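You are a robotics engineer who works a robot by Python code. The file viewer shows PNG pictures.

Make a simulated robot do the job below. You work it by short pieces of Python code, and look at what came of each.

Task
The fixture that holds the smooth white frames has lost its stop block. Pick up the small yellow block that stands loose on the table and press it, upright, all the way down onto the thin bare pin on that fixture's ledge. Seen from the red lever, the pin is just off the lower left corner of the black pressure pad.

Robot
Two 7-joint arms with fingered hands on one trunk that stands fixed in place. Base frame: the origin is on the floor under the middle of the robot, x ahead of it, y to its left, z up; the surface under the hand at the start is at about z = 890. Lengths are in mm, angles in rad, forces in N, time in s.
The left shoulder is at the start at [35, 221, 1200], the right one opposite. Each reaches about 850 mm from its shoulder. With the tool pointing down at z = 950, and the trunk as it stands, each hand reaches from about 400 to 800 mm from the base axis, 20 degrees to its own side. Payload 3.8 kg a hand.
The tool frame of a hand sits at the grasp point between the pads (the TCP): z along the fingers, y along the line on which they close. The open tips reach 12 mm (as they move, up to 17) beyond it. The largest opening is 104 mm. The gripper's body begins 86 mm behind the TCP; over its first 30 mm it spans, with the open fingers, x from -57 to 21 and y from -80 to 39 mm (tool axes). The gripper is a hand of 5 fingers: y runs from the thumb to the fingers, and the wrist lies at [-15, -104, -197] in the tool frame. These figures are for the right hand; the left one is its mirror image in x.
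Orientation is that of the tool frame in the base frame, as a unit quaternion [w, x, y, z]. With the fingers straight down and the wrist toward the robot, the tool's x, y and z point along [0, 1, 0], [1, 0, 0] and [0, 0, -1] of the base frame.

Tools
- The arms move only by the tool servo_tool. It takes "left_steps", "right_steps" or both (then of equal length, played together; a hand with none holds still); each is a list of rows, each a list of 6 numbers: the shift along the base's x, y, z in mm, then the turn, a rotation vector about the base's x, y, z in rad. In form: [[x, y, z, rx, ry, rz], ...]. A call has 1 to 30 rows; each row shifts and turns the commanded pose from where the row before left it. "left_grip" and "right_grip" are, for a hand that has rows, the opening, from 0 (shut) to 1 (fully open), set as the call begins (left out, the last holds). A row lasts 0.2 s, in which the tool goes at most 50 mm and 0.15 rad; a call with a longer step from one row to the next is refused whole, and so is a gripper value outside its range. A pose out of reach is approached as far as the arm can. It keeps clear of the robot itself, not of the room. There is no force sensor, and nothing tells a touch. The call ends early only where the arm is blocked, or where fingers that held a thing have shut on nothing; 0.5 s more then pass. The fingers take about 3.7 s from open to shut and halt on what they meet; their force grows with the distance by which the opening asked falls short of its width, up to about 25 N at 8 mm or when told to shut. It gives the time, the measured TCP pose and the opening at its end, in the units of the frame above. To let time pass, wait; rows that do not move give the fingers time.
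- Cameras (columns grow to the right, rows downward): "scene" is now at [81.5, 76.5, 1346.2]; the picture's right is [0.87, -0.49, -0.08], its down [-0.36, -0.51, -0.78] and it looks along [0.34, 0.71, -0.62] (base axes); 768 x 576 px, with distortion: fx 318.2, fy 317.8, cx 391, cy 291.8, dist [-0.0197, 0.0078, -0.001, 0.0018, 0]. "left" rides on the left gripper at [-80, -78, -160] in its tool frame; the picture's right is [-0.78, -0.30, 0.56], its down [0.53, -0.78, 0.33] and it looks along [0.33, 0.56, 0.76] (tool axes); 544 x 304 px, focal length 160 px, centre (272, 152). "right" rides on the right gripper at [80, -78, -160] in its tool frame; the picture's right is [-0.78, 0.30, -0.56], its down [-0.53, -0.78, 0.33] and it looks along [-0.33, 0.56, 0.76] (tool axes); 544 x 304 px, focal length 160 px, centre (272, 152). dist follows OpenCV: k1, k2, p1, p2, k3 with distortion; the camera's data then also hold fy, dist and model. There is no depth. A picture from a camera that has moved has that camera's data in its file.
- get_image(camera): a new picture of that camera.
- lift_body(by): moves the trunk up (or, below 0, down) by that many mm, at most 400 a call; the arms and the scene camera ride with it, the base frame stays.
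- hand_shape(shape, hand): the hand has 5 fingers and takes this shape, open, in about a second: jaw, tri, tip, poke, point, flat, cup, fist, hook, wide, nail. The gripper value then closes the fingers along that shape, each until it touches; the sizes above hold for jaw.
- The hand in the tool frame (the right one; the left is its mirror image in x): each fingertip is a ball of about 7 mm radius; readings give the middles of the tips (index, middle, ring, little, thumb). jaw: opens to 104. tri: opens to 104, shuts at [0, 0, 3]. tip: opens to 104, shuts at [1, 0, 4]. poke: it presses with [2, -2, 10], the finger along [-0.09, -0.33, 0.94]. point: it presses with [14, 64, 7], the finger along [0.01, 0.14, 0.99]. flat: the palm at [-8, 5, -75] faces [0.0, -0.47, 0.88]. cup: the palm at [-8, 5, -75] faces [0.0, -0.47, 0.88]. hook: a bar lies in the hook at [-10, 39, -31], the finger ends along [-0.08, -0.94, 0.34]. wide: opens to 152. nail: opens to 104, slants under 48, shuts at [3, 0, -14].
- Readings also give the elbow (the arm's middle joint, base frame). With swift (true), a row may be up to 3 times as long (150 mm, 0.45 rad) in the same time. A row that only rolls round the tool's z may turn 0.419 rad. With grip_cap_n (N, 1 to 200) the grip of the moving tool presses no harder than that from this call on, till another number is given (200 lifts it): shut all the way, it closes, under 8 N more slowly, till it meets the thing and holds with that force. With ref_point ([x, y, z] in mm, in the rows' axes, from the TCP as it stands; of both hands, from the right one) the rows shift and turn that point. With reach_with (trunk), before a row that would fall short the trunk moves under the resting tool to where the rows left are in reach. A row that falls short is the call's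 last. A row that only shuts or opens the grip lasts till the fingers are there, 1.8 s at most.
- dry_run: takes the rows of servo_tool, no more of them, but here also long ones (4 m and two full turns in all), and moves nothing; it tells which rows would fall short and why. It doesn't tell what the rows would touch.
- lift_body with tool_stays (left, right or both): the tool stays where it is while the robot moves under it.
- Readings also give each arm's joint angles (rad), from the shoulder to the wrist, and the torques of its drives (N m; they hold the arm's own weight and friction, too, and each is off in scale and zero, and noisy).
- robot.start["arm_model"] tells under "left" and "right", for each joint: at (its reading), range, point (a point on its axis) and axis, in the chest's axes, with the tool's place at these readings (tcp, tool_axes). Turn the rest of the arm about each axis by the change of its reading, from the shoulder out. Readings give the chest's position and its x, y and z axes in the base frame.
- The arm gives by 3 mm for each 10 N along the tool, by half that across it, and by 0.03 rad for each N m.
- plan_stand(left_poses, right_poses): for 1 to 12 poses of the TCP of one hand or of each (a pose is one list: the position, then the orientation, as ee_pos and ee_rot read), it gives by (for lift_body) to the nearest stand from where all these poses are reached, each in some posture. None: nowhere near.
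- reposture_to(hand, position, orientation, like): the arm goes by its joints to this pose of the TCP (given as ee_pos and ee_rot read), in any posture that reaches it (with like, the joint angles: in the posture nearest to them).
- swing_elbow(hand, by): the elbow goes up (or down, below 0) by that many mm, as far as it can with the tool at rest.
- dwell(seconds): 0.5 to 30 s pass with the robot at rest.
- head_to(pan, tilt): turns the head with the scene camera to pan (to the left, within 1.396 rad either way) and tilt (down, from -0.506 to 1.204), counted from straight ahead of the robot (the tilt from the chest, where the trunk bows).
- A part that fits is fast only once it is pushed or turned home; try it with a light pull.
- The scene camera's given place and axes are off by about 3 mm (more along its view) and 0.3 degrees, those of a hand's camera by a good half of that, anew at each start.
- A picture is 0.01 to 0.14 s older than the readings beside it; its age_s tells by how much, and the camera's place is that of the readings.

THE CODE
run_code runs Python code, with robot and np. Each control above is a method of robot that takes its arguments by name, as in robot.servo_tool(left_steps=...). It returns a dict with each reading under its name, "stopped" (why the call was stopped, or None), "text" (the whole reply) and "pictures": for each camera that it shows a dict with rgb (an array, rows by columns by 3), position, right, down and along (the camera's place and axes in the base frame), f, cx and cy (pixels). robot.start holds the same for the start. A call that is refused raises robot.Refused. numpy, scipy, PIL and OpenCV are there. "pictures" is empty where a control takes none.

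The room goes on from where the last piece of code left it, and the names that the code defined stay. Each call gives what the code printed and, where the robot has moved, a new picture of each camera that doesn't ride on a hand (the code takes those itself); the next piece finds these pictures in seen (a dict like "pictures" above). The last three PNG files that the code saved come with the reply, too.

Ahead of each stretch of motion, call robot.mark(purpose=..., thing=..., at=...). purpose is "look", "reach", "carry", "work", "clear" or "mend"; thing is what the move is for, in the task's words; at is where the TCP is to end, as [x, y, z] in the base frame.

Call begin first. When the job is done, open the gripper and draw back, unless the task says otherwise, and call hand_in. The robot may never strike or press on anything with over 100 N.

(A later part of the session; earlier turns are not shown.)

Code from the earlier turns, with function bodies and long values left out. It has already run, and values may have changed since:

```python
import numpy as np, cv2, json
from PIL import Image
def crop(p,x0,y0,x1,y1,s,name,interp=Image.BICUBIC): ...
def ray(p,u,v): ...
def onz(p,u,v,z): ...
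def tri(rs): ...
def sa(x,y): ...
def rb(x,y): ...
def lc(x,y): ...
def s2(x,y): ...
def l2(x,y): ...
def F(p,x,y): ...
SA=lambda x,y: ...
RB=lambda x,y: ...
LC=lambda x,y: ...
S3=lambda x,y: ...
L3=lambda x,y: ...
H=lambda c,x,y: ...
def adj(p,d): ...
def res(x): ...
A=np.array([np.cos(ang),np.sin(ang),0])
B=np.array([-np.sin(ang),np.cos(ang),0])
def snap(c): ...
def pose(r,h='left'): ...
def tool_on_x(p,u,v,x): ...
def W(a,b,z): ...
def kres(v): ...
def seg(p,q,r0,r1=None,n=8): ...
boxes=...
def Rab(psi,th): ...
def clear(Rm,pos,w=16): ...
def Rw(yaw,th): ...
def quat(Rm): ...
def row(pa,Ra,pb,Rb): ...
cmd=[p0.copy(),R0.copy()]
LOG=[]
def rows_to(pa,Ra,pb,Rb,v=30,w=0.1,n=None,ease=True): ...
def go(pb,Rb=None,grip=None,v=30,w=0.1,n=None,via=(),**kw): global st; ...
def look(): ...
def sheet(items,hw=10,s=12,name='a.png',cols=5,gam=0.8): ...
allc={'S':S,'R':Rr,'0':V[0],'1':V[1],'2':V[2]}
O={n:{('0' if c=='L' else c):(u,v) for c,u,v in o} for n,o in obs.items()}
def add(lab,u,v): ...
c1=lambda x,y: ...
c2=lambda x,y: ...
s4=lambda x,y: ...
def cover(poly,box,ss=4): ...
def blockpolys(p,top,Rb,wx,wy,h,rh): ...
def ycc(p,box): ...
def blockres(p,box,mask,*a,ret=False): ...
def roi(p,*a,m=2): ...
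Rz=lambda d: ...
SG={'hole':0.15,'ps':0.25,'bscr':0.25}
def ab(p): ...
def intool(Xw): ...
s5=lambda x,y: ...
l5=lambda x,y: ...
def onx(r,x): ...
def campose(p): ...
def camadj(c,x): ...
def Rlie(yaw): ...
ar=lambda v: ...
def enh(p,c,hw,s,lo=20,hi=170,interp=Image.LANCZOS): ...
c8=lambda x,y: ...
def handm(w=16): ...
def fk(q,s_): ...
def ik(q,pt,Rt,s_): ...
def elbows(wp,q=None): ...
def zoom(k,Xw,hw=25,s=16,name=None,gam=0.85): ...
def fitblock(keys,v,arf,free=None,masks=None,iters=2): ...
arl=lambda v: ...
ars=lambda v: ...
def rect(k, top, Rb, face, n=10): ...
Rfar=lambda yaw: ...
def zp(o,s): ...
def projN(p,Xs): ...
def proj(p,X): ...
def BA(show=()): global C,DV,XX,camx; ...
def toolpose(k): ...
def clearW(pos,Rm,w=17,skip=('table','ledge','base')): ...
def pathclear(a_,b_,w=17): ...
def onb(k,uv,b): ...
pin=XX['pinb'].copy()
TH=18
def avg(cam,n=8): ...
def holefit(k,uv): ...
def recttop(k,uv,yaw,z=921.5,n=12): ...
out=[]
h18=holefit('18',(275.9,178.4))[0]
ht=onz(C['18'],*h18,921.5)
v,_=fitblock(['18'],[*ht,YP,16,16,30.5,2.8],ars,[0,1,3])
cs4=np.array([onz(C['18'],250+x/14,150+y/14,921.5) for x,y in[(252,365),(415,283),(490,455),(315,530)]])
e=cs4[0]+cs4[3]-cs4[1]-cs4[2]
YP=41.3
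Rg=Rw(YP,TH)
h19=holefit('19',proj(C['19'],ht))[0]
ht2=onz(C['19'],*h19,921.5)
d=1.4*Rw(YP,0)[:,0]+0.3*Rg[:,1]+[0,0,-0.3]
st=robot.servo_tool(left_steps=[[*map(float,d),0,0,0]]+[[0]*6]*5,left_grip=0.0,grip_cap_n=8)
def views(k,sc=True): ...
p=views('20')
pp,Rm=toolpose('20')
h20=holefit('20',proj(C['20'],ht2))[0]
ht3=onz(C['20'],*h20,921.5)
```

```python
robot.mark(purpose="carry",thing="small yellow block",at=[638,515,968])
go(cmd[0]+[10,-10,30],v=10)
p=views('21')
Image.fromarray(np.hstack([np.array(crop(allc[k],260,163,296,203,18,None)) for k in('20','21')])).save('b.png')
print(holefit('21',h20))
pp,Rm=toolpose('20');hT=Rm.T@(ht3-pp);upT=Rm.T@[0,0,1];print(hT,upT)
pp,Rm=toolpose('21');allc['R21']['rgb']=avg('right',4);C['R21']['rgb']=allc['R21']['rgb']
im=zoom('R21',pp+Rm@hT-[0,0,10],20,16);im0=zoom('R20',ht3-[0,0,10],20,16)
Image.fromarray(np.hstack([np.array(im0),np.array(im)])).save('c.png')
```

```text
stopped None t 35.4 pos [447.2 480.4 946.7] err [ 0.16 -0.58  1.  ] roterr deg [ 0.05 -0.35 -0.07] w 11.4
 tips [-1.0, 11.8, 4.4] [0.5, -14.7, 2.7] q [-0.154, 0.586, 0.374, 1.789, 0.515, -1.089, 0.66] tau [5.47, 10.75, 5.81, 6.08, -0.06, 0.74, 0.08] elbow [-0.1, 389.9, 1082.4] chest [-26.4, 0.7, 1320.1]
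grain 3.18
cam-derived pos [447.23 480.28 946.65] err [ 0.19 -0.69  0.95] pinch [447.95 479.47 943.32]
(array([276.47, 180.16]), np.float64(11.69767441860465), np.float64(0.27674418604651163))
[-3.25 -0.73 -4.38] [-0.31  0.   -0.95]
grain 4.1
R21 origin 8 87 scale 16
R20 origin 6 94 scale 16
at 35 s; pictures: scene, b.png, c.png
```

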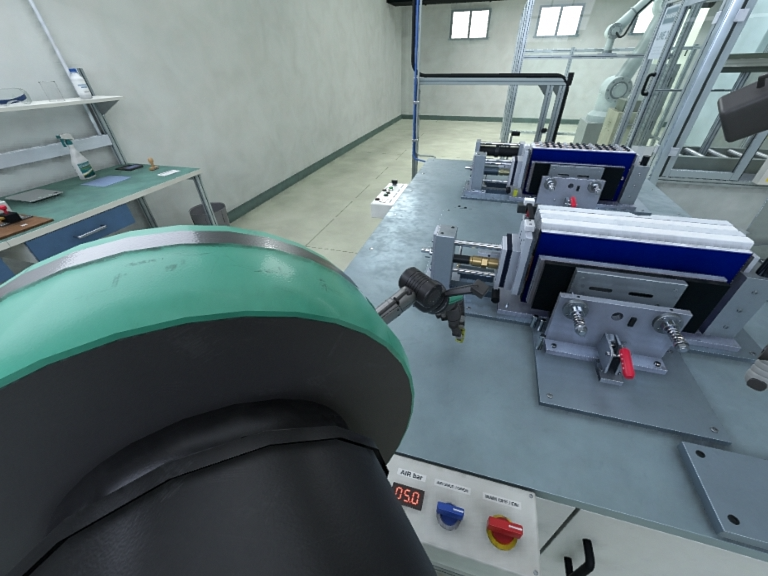

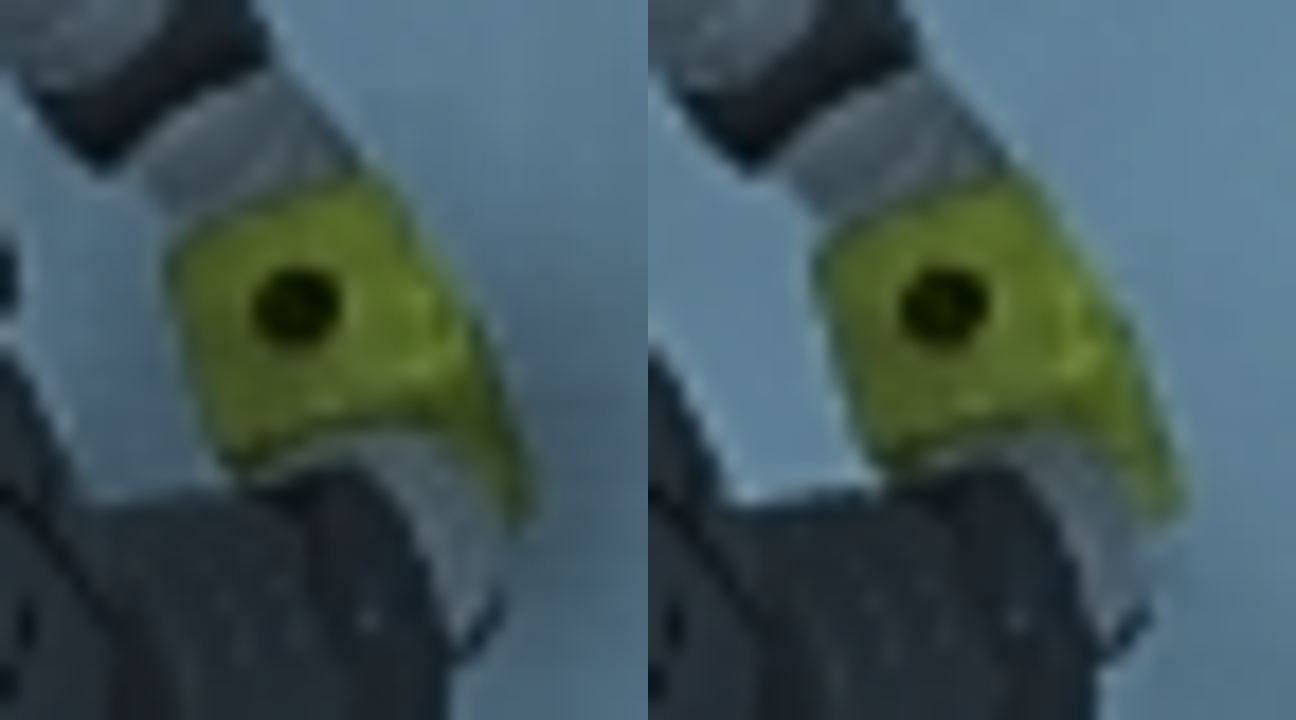

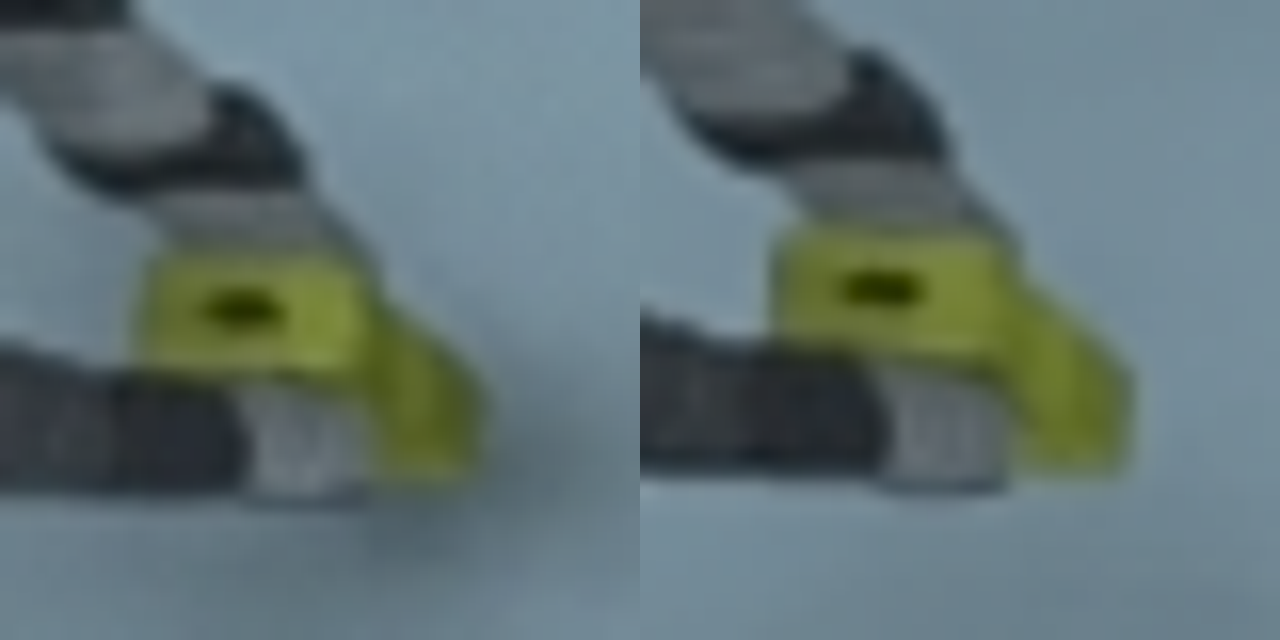

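```python
fT=hT-30.5*upT
def PW(a,b,z): return np.array([*(pin[:2]+a*A[:2]+b*B[:2]),z])
k=ab(XX['knob']);boxes['knob']=([k[0]-10.5,k[1],k[2]-10.5],[k[0]+10.5,50,k[2]+10.5]);boxes['push']=([4.5,14,952],[26,160,1120]);boxes['mid']=([-40,32,950],[8,130,1075])
for zf in(939,930,917):
    print(zf,[(psi,*clearW(PW(0,0,zf)-Rw(46+psi,TH)@fT,Rw(46+psi,TH))) for psi in(35,40,45,50,55)])
Ri=Rw(46+46,TH)
tp=PW(0,-45,941)-Ri@fT
print(pathclear(tuple(cmd),(tp,Ri)))
wp=[tuple(cmd),(tp,Ri),(PW(0,0,939)-Ri@fT,Ri),(PW(0,0,910)-Ri@fT,Ri)]
print(robot.dry_run(left_steps=[row(*wp[i],*wp[i+1]) for i in range(len(wp)-1)])['text']);elbows(wp)
go(tp,Ri,v=25,w=0.1)
p=views('22');print(holefit('22',h20))
crop(p,0,0,544,304,2.5,'a.png');zoom('22',XX['pinb'],40,13,'b.png',0.7)
```

```text
939 [(35, np.float64(2.2), 'mid'), (40, np.float64(4.4), 'mid'), (45, np.float64(6.7), 'mid'), (50, np.float64(9.1), 'mid'), (55, np.float64(11.2), 'push')]
930 [(35, np.float64(2.2), 'mid'), (40, np.float64(4.4), 'mid'), (45, np.float64(6.7), 'mid'), (50, np.float64(7.6), 'knob'), (55, np.float64(6.9), 'knob')]
917 [(35, np.float64(2.2), 'mid'), (40, np.float64(1.7), 'knob'), (45, np.float64(0.8), 'knob'), (50, np.float64(0.0), 'knob'), (55, np.float64(-0.7), 'knob')]
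(np.float64(30.3), 'knob')
every row is in reach
left fingertips at the last pose, as now bent (base frame): [[639.0, 527.0, 932.0], [611.0, 512.0, 990.0], [593.0, 508.0, 991.0], [580.0, 508.0, 992.0], [638.0, 500.0, 933.0]]
0 [ 0.7   0.32  0.01  1.03 -0.37 -1.37  1.55] elbow [-166. -442. 1124.] min z 1071 wrist [  21. -172. 1149.]
1 [ 0.93  0.34 -0.02  0.63 -0.39 -1.19  1.57] elbow [-143. -412. 1175.] min z 1127 wrist [  21. -127. 1147.]
2 [ 0.97  0.33 -0.04  0.48 -0.42 -1.08  1.63] elbow [-135. -409. 1184.] min z 1175 wrist [  21. -127. 1118.]
stopped None t 37.7 pos [604.6 482.8 966.6] err [-0.62 -1.13  0.27] roterr deg [0.37 0.06 0.03] w 10.3
 tips [-1.0, 11.8, 4.4] [-0.9, -15.4, 3.6] q [0.693, 0.309, 0.023, 1.037, -0.387, -1.372, 1.543] tau [13.82, 5.12, 1.56, 7.26, -0.79, 0.37, 0.11] elbow [210.6, 310.1, 1121.6] chest [-26.2, 0.6, 1320.1]
grain 3.43
cam-derived pos [603.71 483.25 964.85] err [-1.52 -0.68 -1.48] pinch [604.78 483.31 961.52]
(array([276.74, 179.97]), np.float64(12.12413154238073), np.float64(0.20866141732283464))
22 origin 259 125 scale 13
at 38 s; pictures: scene, a.png, b.png
```

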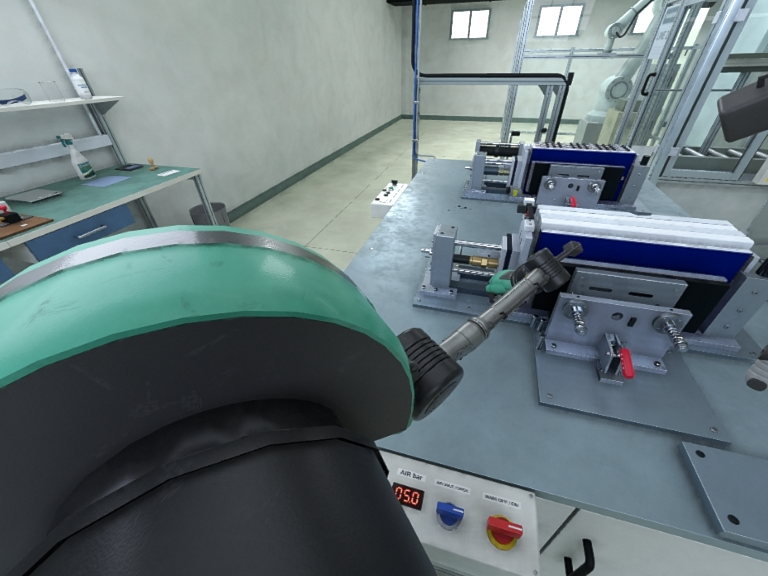

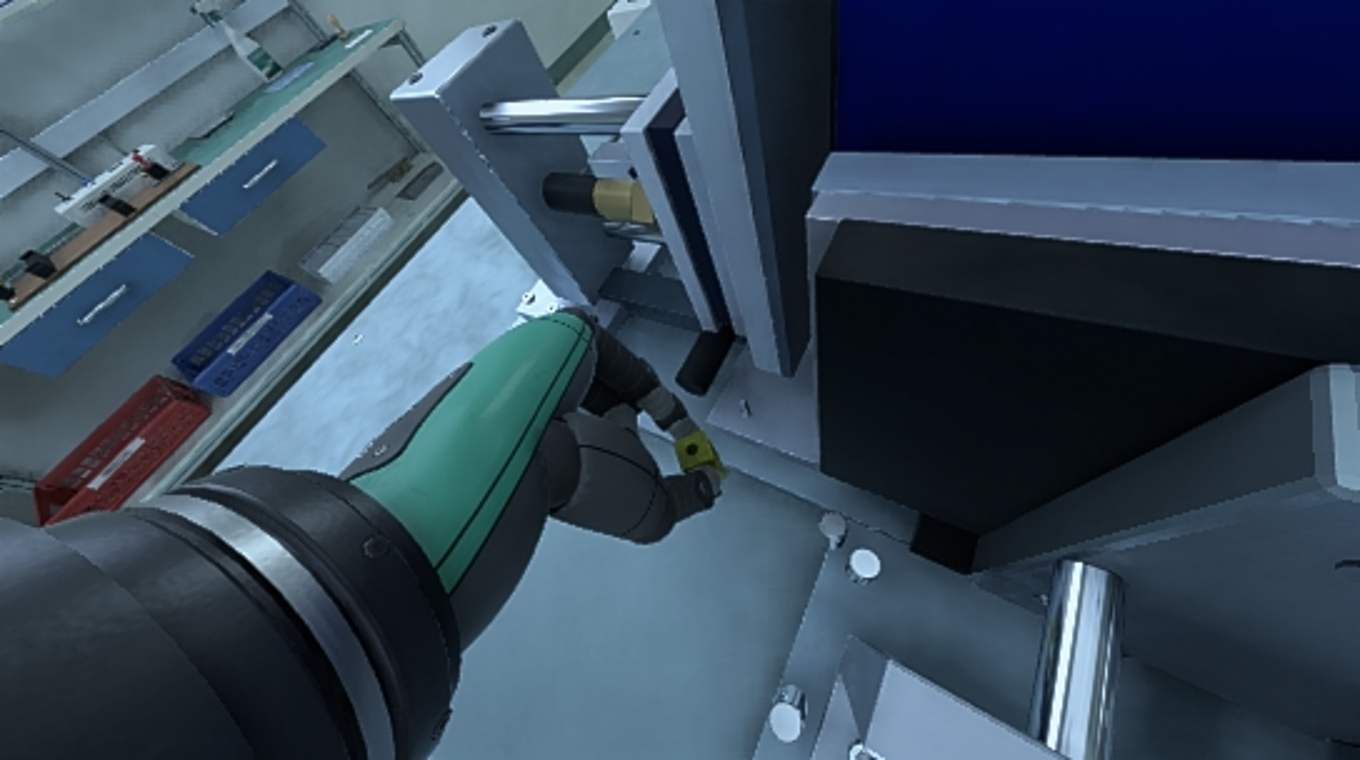

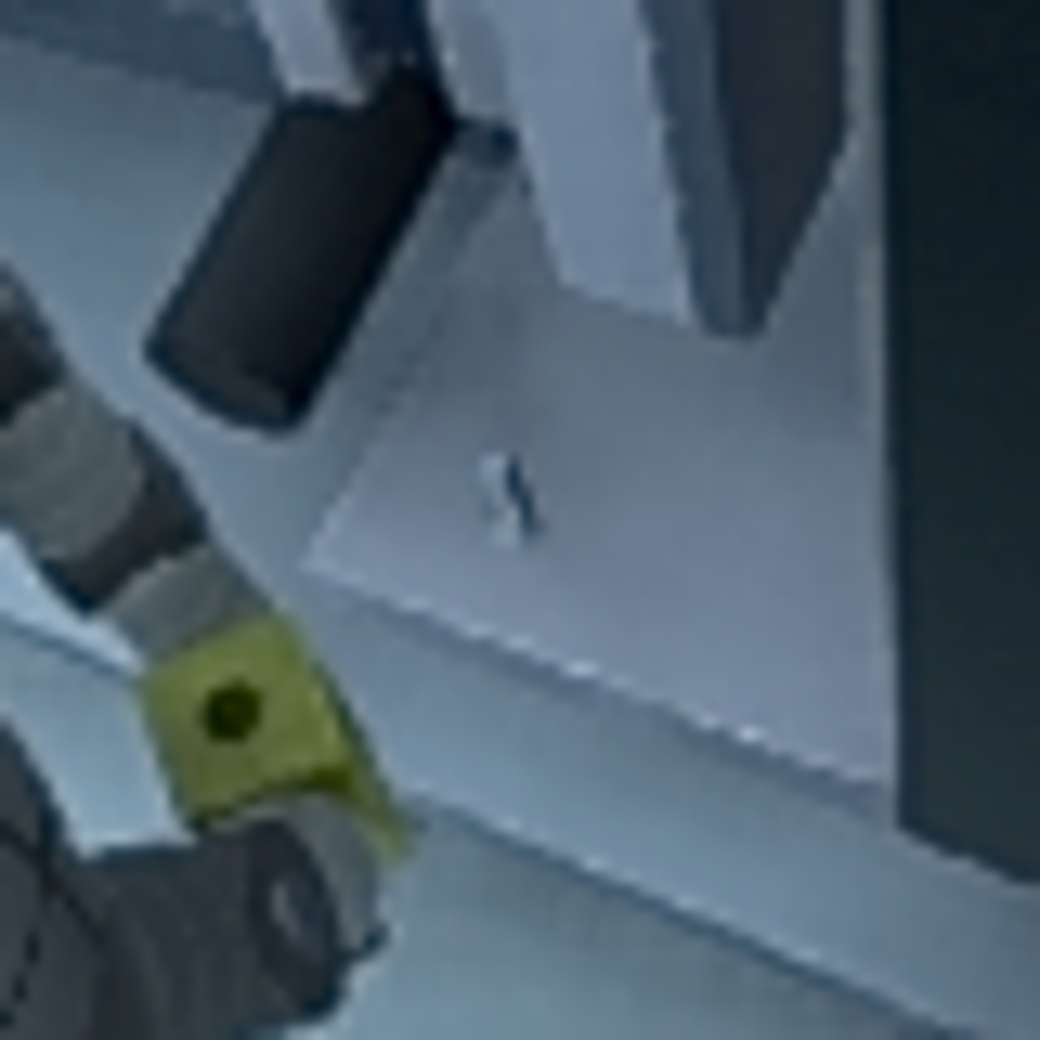

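```python
Image.fromarray(np.hstack([np.array(crop((255*(allc[k]['rgb']/255.)**0.75).astype(np.uint8),260,163,296,203,18,None)) for k in('21','22')])).save('a.png')
allc['22']['rgb']=avg('left',10);C['22']['rgb']=allc['22']['rgb']
def overlay(k,box,s,pts=(),lines=(),lo=None,hi=None,gam=0.75):
    from PIL import ImageDraw
    im=allc[k]['rgb'].astype(float)
    im=(255*(im/255)**gam) if lo is None else np.clip((im.mean(2,keepdims=True).repeat(3,2)-lo)/(hi-lo),0,1)*255
    im=crop(im.astype(np.uint8),*box,s,None);dr=ImageDraw.Draw(im)
    for X_ in pts:
        u,v=(proj(C[k],X_)-box[:2])*s;dr.line((u-5,v,u+5,v),fill='red');dr.line((u,v-5,u,v+5),fill='red')
    for l in lines: dr.line([tuple(q) for q in (projN(C[k],l)-box[:2])*s],fill='red')
    return im
def circ(c,r): t=np.linspace(0,2*np.pi,25);return c+np.c_[r*np.cos(t),r*np.sin(t),0*t]
box=(286,153,310,175)
Image.fromarray(np.hstack([overlay('22',box,28,lo=40,hi=135),overlay('22',box,28,[XX['pinb'],XX['pint']],[circ(XX['pinb'],2.25),circ(XX['pint']-[0,0,2.5],2.25)],lo=40,hi=135)])).save('b.png')
overlay('22',(230,30,420,304),4,[XX[n] for n in('ledge','pushb','pushbR','padb','padt','padt2','bolt1','knob','darkb','p3b','screw')]).save('c.png')
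```

```text
grain 3.66
at 38 s; pictures: a.png, b.png, c.png
```

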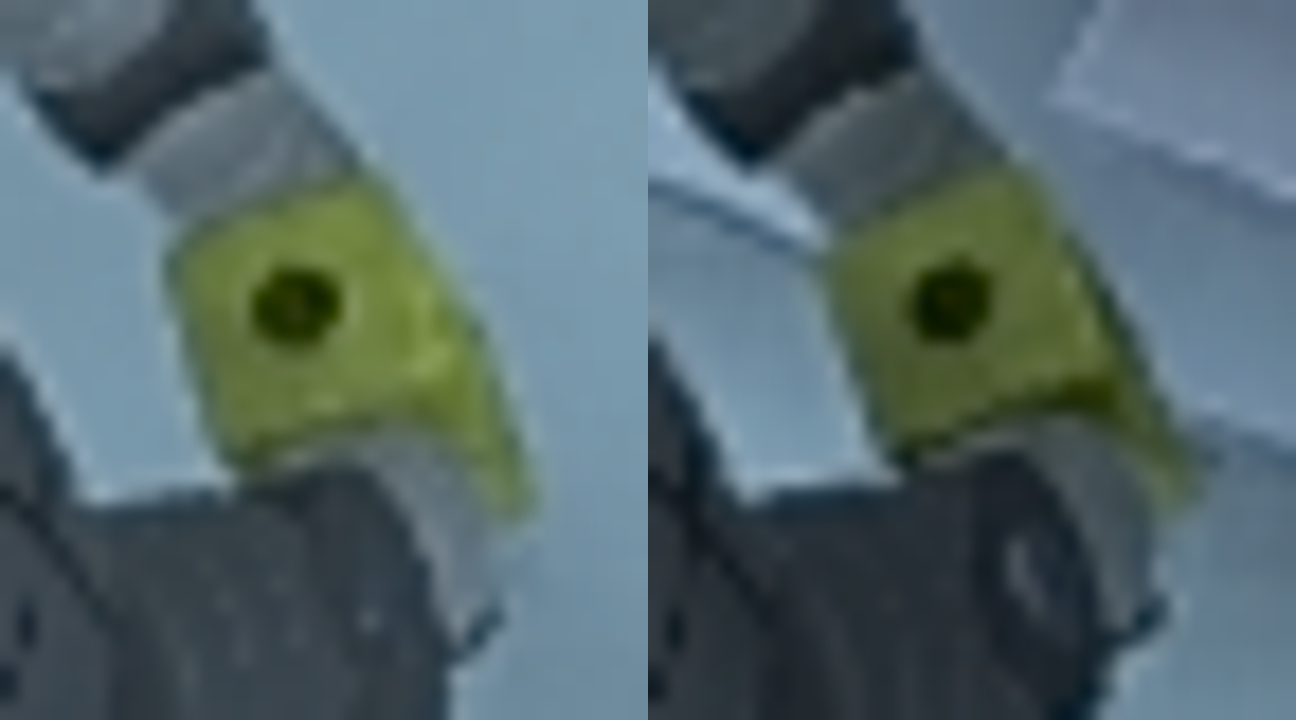

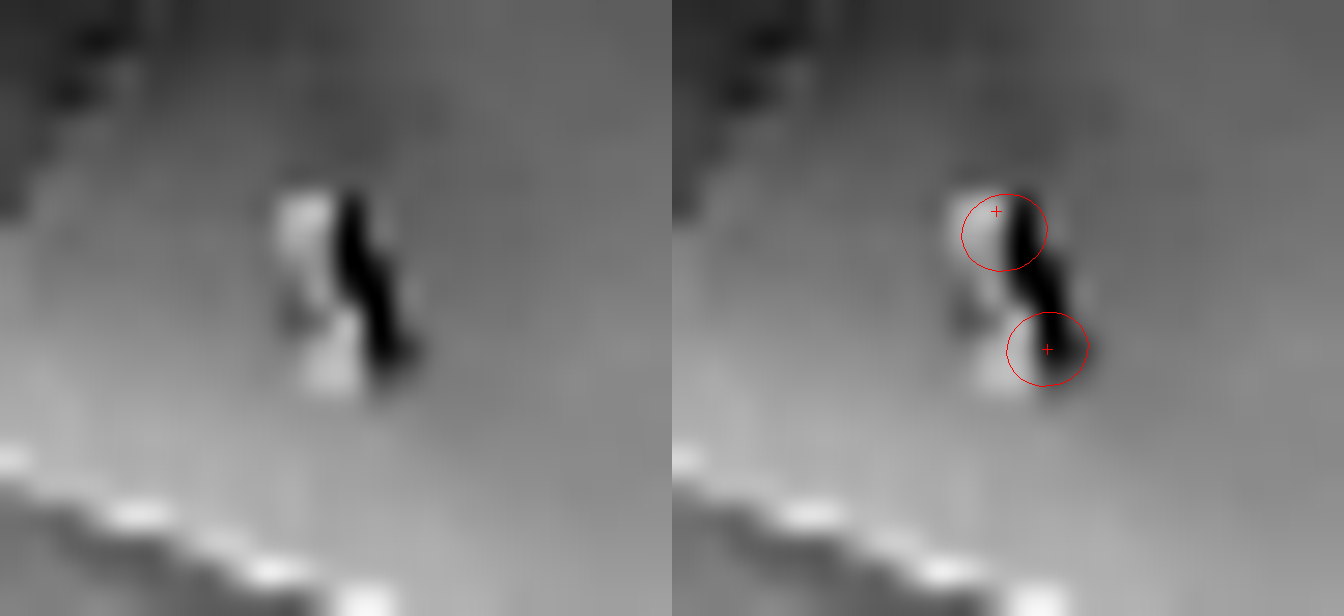

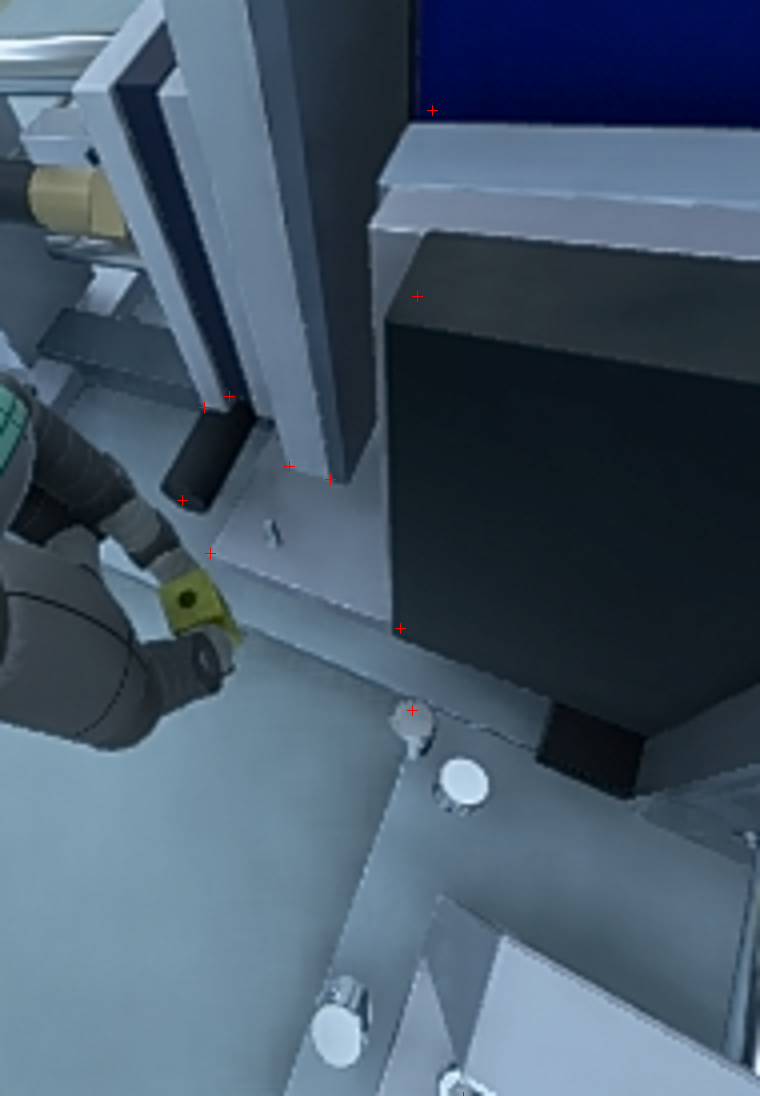

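```python
z22=zp((259,125),13);c22=zp((230,30),4)
add('pinb:22',298.68,165.68);add('pint:22',297.0,160.7)
for n,xy in dict(ledge=(303,568),pushb=(562,286),pushbR=(695,332),padb=(897,825)).items(): add(n+':22',*z22(*xy))
for n,xy in dict(padt=(387,320),padt2=(410,122)).items(): add(n+':22',*c22(*xy))
BA(['pinb','pint','ledge','pushb','padb','padt']);pin=XX['pinb'].copy();print(DV['22'])
Ri=Rw(46+45,TH)
go(PW(0,-17,940.5)-Ri@fT,Ri,v=10)
p=views('23');print(holefit('23',h20))
crop(p,0,0,544,304,2.5,'a.png');overlay('23',(250,130,330,210),13).save('c.png')
u,v=np.round(proj(C['23'],XX['pinb'])).astype(int);box=(u-13,v-13,u+11,v+9);print(box)
Image.fromarray(np.hstack([overlay('23',box,28,lo=30,hi=125),overlay('23',box,28,[XX['pinb'],XX['pint']],[circ(XX['pinb'],2.25),circ(XX['pint']-[0,0,2.5],2.25)],lo=30,hi=125)])).save('b.png')
```

```text
83.2 279
[[-0.49  2.42 -1.17 -0.01  0.15  0.38]
 [ 0.16 -1.01 -0.86  0.03 -0.15  0.04]
 [-0.67 -0.52 -2.29 -0.01 -0.03 -0.08]]
pinb [637.95 515.4  916.96] [ -0.06  -0.27 916.96] sd [0.77 0.72 0.69] {'11': 0.5, '9': 0.3, '12': 0.6, '15': 0.7, '16': 0.5, '22': 0.3}
pint [637.91 515.42 934.1 ] [ -0.11  -0.27 934.1 ] sd [0.77 0.72 0.66] {'11': 0.4, '9': 0.5, '12': 0.6, '15': 0.3, '16': 0.3, '22': 0.2}
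ledge [611.79 521.55 916.64] [-23.14 -14.01 916.64] sd [0.73 0.72 0.67] {'S': 0.3, 'R': 0.8, '1': 0.3, '2': 0.3, '3': 0.5, '8': 0.7, '11': 0.2, '9': 0.1, '12': 0.3, '15': 0.4, '16': 0.4, '22': 0.1}
padb [658.63 458.96 946.97] [ 54.02 -26.49 946.97] sd [0.91 0.77 0.99] {'S': 0.4, 'R': 0.3, '0': 0.1, '8': 0.1, '22': 0.2}
padt [ 659.22  460.86 1077.61] [  53.13  -24.72 1077.61] sd [1.01 1.01 1.  ] {'S': 0.1, '0': 0.4, '22': 0.1}
pushb [651.09 522.4  953.53] [  4.53  13.9  953.53] sd [0.83 0.74 0.66] {'1': 0.4, '2': 0.3, 'S': 0.2, '8': 0.2, '11': 0.3, '9': 0.3, '12': 0.6, '15': 0.7, '16': 0.5, '22': 0.2}
[ 0.48 -0.03  0.29 -0.   -0.   -0.  ]
stopped None t 38.9 pos [624.3 503.6 965.4] err [-0.16 -0.36 -0.43] roterr deg [ 0.18 -0.06  0.07] w 10.2
 tips [-1.0, 11.8, 4.4] [-0.9, -15.4, 3.6] q [0.806, 0.328, 0.016, 0.845, -0.384, -1.271, 1.531] tau [14.93, 6.03, 1.65, 7.04, -0.73, 0.46, 0.1] elbow [230.5, 313.6, 1146.1] chest [-26.0, 0.7, 1320.1]
grain 4.9
cam-derived pos [623.71 503.24 965.72] err [-0.74 -0.71 -0.11] pinch [624.79 503.28 962.39]
(array([276.64, 180.01]), np.float64(12.7420814479638), np.float64(0.20192307692307693))
(np.int64(278), np.int64(169), np.int64(302), np.int64(191))
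at 39 s; pictures: scene, a.png, c.png, b.png
```

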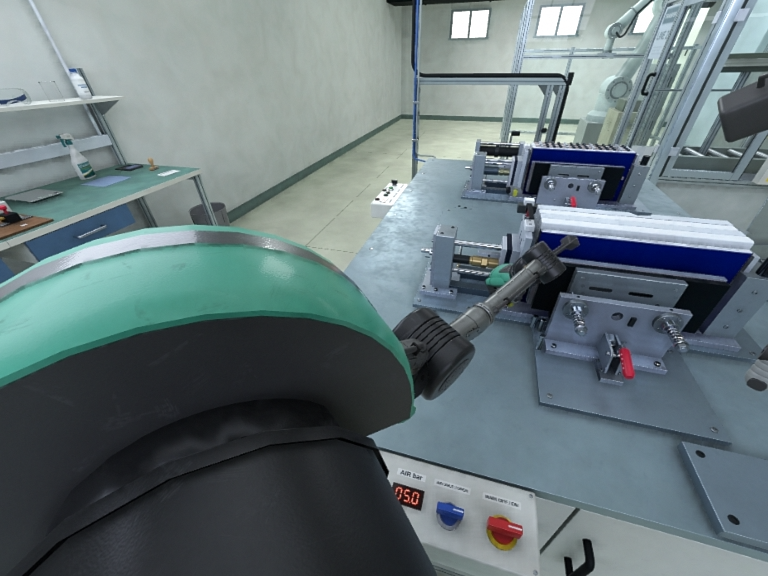

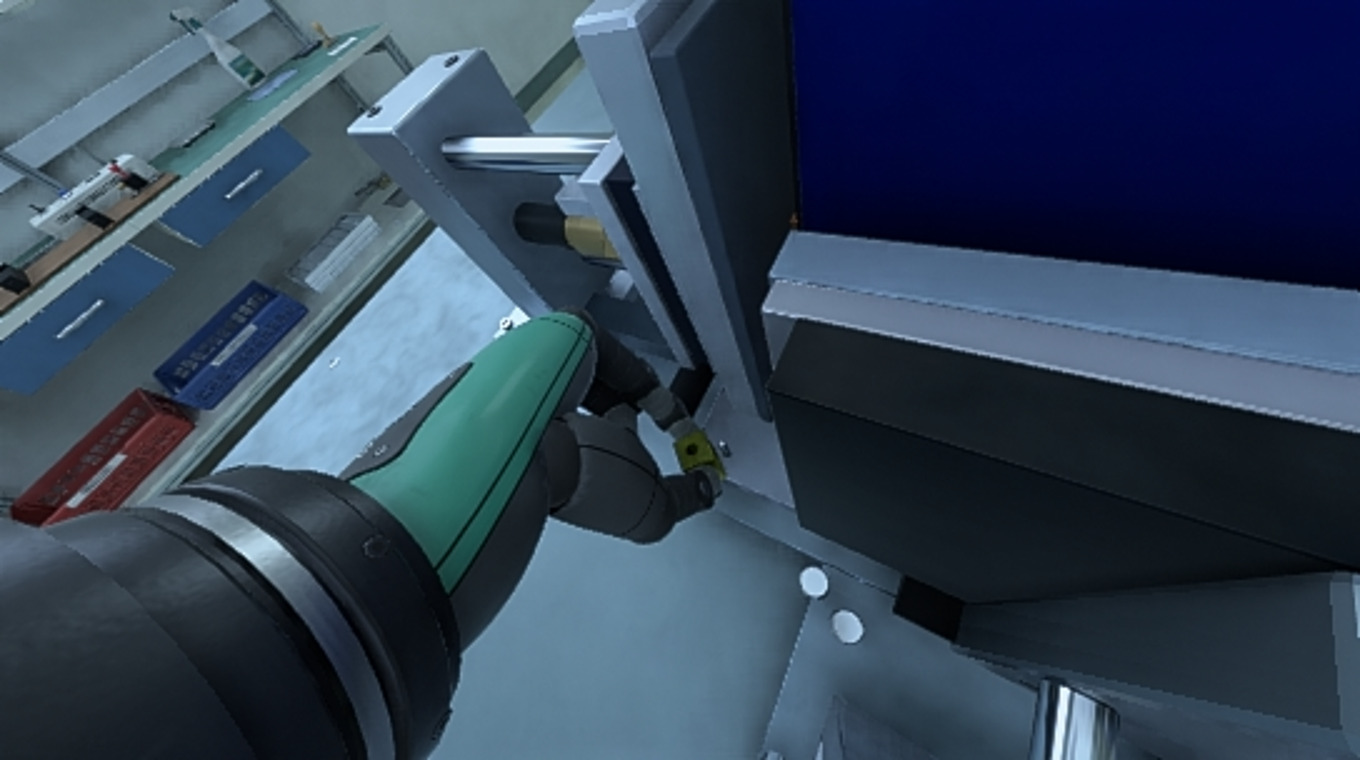

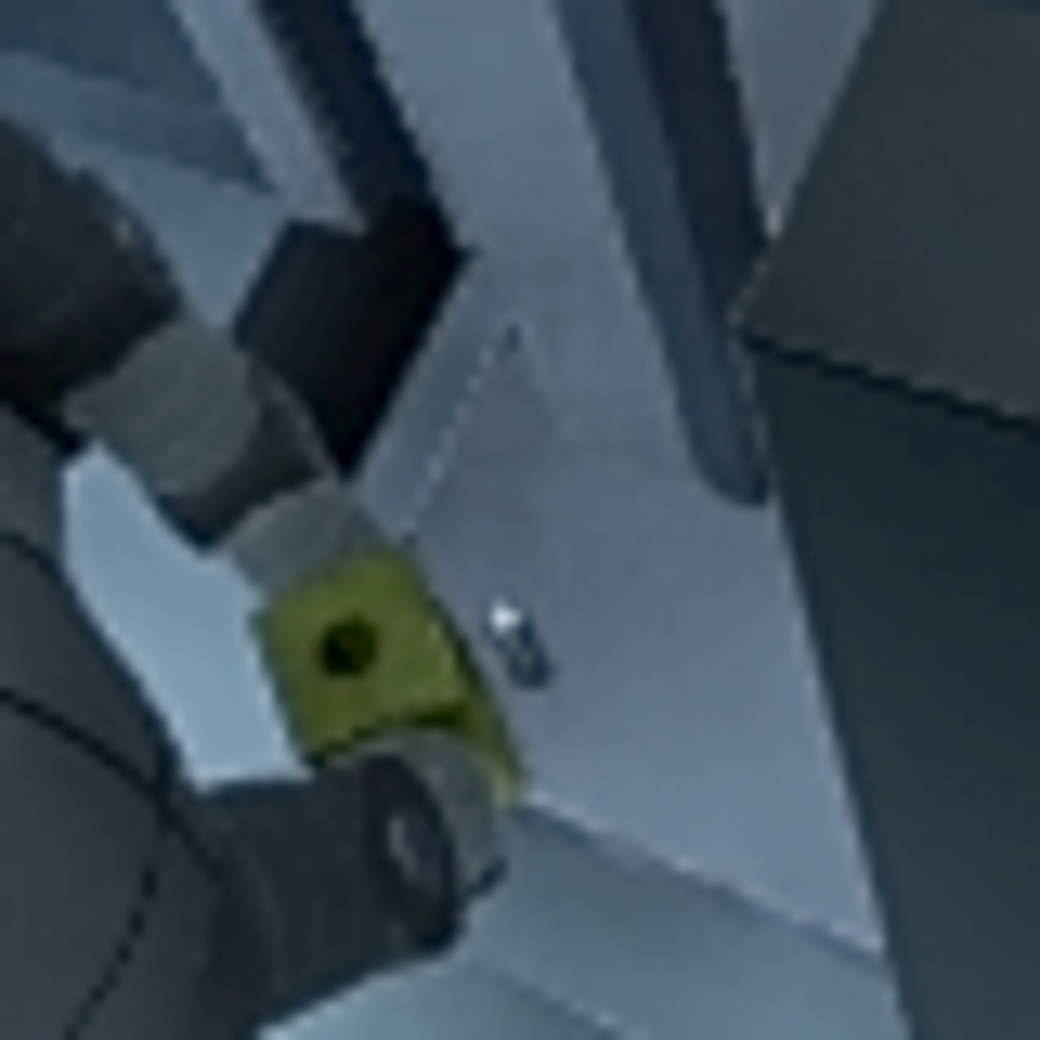

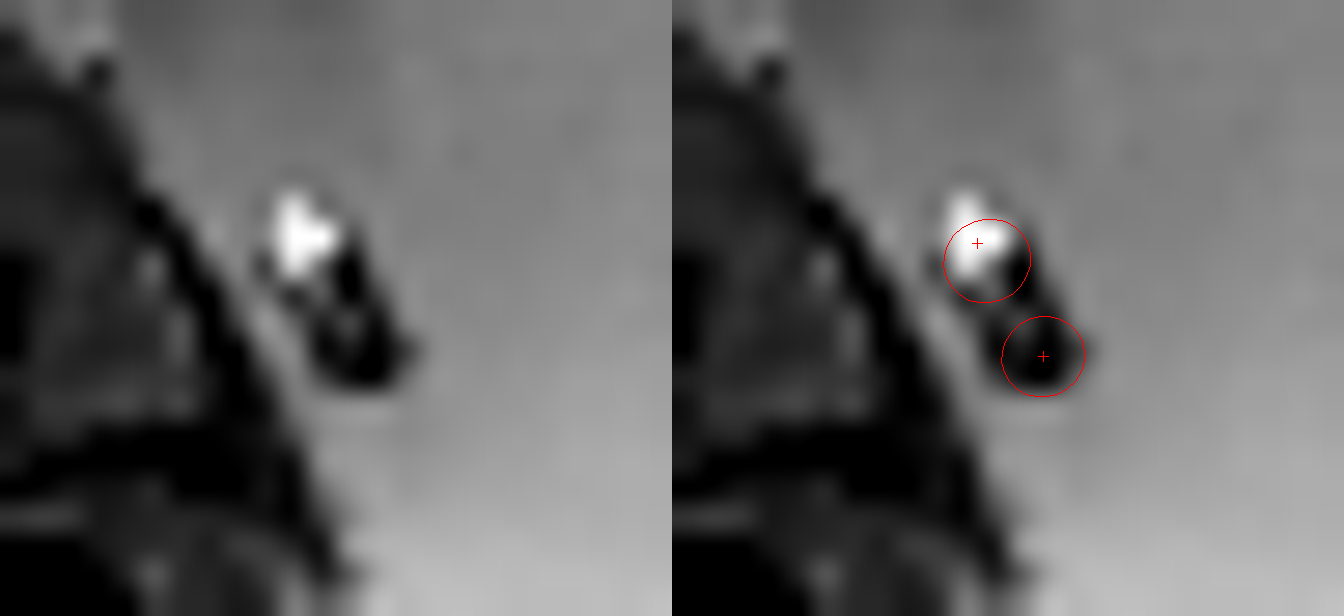

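```python
allc['23']['rgb']=avg('left',10);C['23']['rgb']=allc['23']['rgb']
add('pinb:23',290.93,181.39);add('pint:23',288.64,177.39)
def gray(k): return cv2.cvtColor(allc[k]['rgb'],cv2.COLOR_RGB2GRAY).astype(np.float32)
def corner(k,uv,w=4):
    return cv2.cornerSubPix(cv2.GaussianBlur(gray(k),(0,0),0.7),np.array([[uv]],np.float32)-.5,(w,w),(1,1),(3,50,1e-3))[0,0].astype(float)+.5
def disc(k,uv,r=9,dark=False):
    g=gray(k);gy,gx=np.mgrid[:g.shape[0],:g.shape[1]]+.5
    for _ in range(4):
        d=np.hypot(gx-uv[0],gy-uv[1]);fg=np.median(g[d<r*.35]);bg=np.median(g[(d>r)&(d<r+1.5)]);w=np.clip(((g-bg)/(fg-bg)-.4)/.3,0,1)*(d<r);uv=np.array([np.sum(w*gx),np.sum(w*gy)])/w.sum()
    return uv
LM={'padt':((817,275),(767,388),'c'),'padt2':((831,151),(793,230),'c'),'padtb':((845,220),(796,319),'c'),'pink':((806,215),(761,310),'c'),'padb':((820,471),(800,523),'c'),
'blk1':((910,551),(892,610),'c'),'blk2':((969,574),(956,641),'c'),'p3t':((621,130),(577,180),'c'),'brk':((390,96),(347,131),'c'),
'd2':((864,563),(847,626),'d'),'d1':((832,525),(814,581),'d'),'sc1':((417,78),(375,111),'s'),'sc2':((490,30),(452,61),'s')}
def meas(n,k,uv):
    t=LM[n][2];return corner(k,uv) if t=='c' else disc(k,uv,9 if t=='d' else 4)
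it=[]
for n,(a_,b_,t) in LM.items():
    for k,xy in(('22',a_),('23',b_)):
        uv=np.array(xy)/2.5;m=meas(n,k,uv);print(n,k,m,m-uv,end=' | ');add(n+':'+k,*m)
    print();SG[n]=0.3
add('pushbR:23',250+703/13,130+478/13)
SG['pinb']=SG['pint']=0.3
BA(['pinb','pint']+list(LM));pin=XX['pinb'].copy();print(DV['22'],DV['23'])
# register the grasp views too
it=[(n+':'+k,allc[k],proj(C[k],XX[n])) for k in('19','20') for n in('ps','bscr','pc','ledge','screw')];bk=sheet(it,hw=10,s=11)
zoom('20',XX['pinb'],35,14,'b.png',0.7);zoom('R23',XX['pint'],25,16,'c.png',0.7)
```

```text
grain 3.2
padt 22 [326.8 110. ] [-0.  0.] | padt 23 [306.8 155.2] [-0. -0.] | 
padt2 22 [332.56  60.77] [0.16 0.37] | padt2 23 [316.82  91.92] [-0.38 -0.08] | 
padtb 22 [338.09  87.53] [ 0.09 -0.47] | padtb 23 [318.08 127.38] [-0.32 -0.22] | 
pink 22 [321.73  86.71] [-0.67  0.71] | pink 23 [304.02 124.17] [-0.38  0.17] | 
padb 22 [327.21 187.5 ] [-0.79 -0.9 ] | padb 23 [320.32 210.6 ] [0.32 1.4 ] | 
blk1 22 [363.54 220.15] [-0.46 -0.25] | blk1 23 [357.1  245.09] [0.3  1.09] | 
blk2 22 [386.72 230.3 ] [-0.88  0.7 ] | blk2 23 [379.99 256.76] [-2.41  0.36] | 
p3t 22 [247.24  53.95] [-1.16  1.95] | p3t 23 [231.19  72.08] [0.39 0.08] | 
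brk 22 [155.08  39.76] [-0.92  1.36] | brk 23 [138.45  52.61] [-0.35  0.21] | 
d2 22 [346.14 225.47] [0.54 0.27] | d2 23 [339.21 250.79] [0.41 0.39] | 
d1 22 [332.87 211.75] [0.07 1.75] | d1 23 [325.64 232.8 ] [0.04 0.4 ] | 
sc1 22 [164.54  29.44] [-2.26 -1.76] | sc1 23 [147.59  43.33] [-2.41 -1.07] | 
sc2 22 [195.96  12.42] [-0.04  0.42] | sc2 23 [180.73  24.61] [-0.07  0.21] | 
118.5 301
[[-0.44  2.29 -1.16 -0.01  0.15  0.39]
 [ 0.19 -0.99 -0.89  0.03 -0.16  0.05]
 [-0.73 -0.5  -2.23 -0.02 -0.01 -0.09]]
pinb [637.88 515.5  916.93] [ -0.12   0.02 916.93] sd [0.61 0.61 0.63] {'11': 0.5, '9': 0.3, '12': 0.6, '15': 0.6, '16': 0.5, '22': 0.2, '23': 0.2}
pint [637.83 515.53 934.06] [ -0.18   0.01 934.06] sd [0.61 0.61 0.61] {'11': 0.4, '9': 0.4, '12': 0.5, '15': 0.3, '16': 0.3, '22': 0.0, '23': 0.1}
padb [658.5  458.9  947.13] [ 54.03 -26.36 947.13] sd [0.74 0.67 0.82] {'S': 0.4, 'R': 0.2, '0': 0.1, '8': 0.1, '22': 1.3, '23': 0.6}
padt [ 658.65  459.86 1078.4 ] [  53.47  -25.57 1078.4 ] sd [0.73 0.73 0.79] {'S': 0.5, '0': 0.5, '22': 0.3, '23': 0.3}
padt2 [ 679.11  494.25 1078.96] [  44.3    13.38 1078.96] sd [0.89 1.   0.81] {'S': 0.1, '0': 0.4, '22': 0.6, '23': 0.4}
padtb [ 669.25  469.89 1080.53] [  54.13  -11.   1080.53] sd [0.86 1.03 1.1 ] {'22': 1.0, '23': 0.8}
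pink [ 664.3   477.46 1078.16] [  45.31   -8.98 1078.16] sd [0.79 1.12 1.13] {'22': 0.5, '23': 0.4}
blk1 [678.87 417.03 935.73] [ 97.77 -42.34 935.73] sd [1.06 0.68 4.28] {'22': 0.1, '23': 0.1}
blk2 [693.75 402.16 935.5 ] [118.81 -42.69 935.5 ] sd [1.33 0.77 4.29] {'22': 0.5, '23': 0.5}
p3t [ 630.57  585.82 1063.56] [ -54.23   45.53 1063.56] sd [0.71 4.11 1.96] {'22': 0.2, '23': 0.2}
brk [ 510.09  717.27 1079.46] [-232.2    56.4  1079.46] sd [4.23 9.54 2.12] {'22': 0.1, '23': 0.1}
d2 [659.66 417.5  936.06] [ 83.62 -55.34 936.06] sd [0.79 0.67 4.26] {'22': 0.2, '23': 0.2}
d1 [654.7  438.01 916.05] [ 65.82 -44.03 916.05] sd [0.75 0.83 5.18] {'22': 0.1, '23': 0.1}
sc1 [ 537.95  698.35 1087.76] [-199.02   62.14 1087.76] sd [3.24 8.62 1.81] {'22': 0.2, '23': 0.2}
sc2 [ 584.79  716.84 1084.57] [-178.17  107.98 1084.57] sd [2.02 9.94 2.04] {'22': 0.0, '23': 0.0}
[ 0.35 -0.31  0.42  0.   -0.   -0.  ] [ 0.19 -0.02 -0.37 -0.    0.    0.  ]
20 origin 270 37 scale 14
R23 origin 70 29 scale 16
at 39 s; pictures: a.png, b.png, c.png
```

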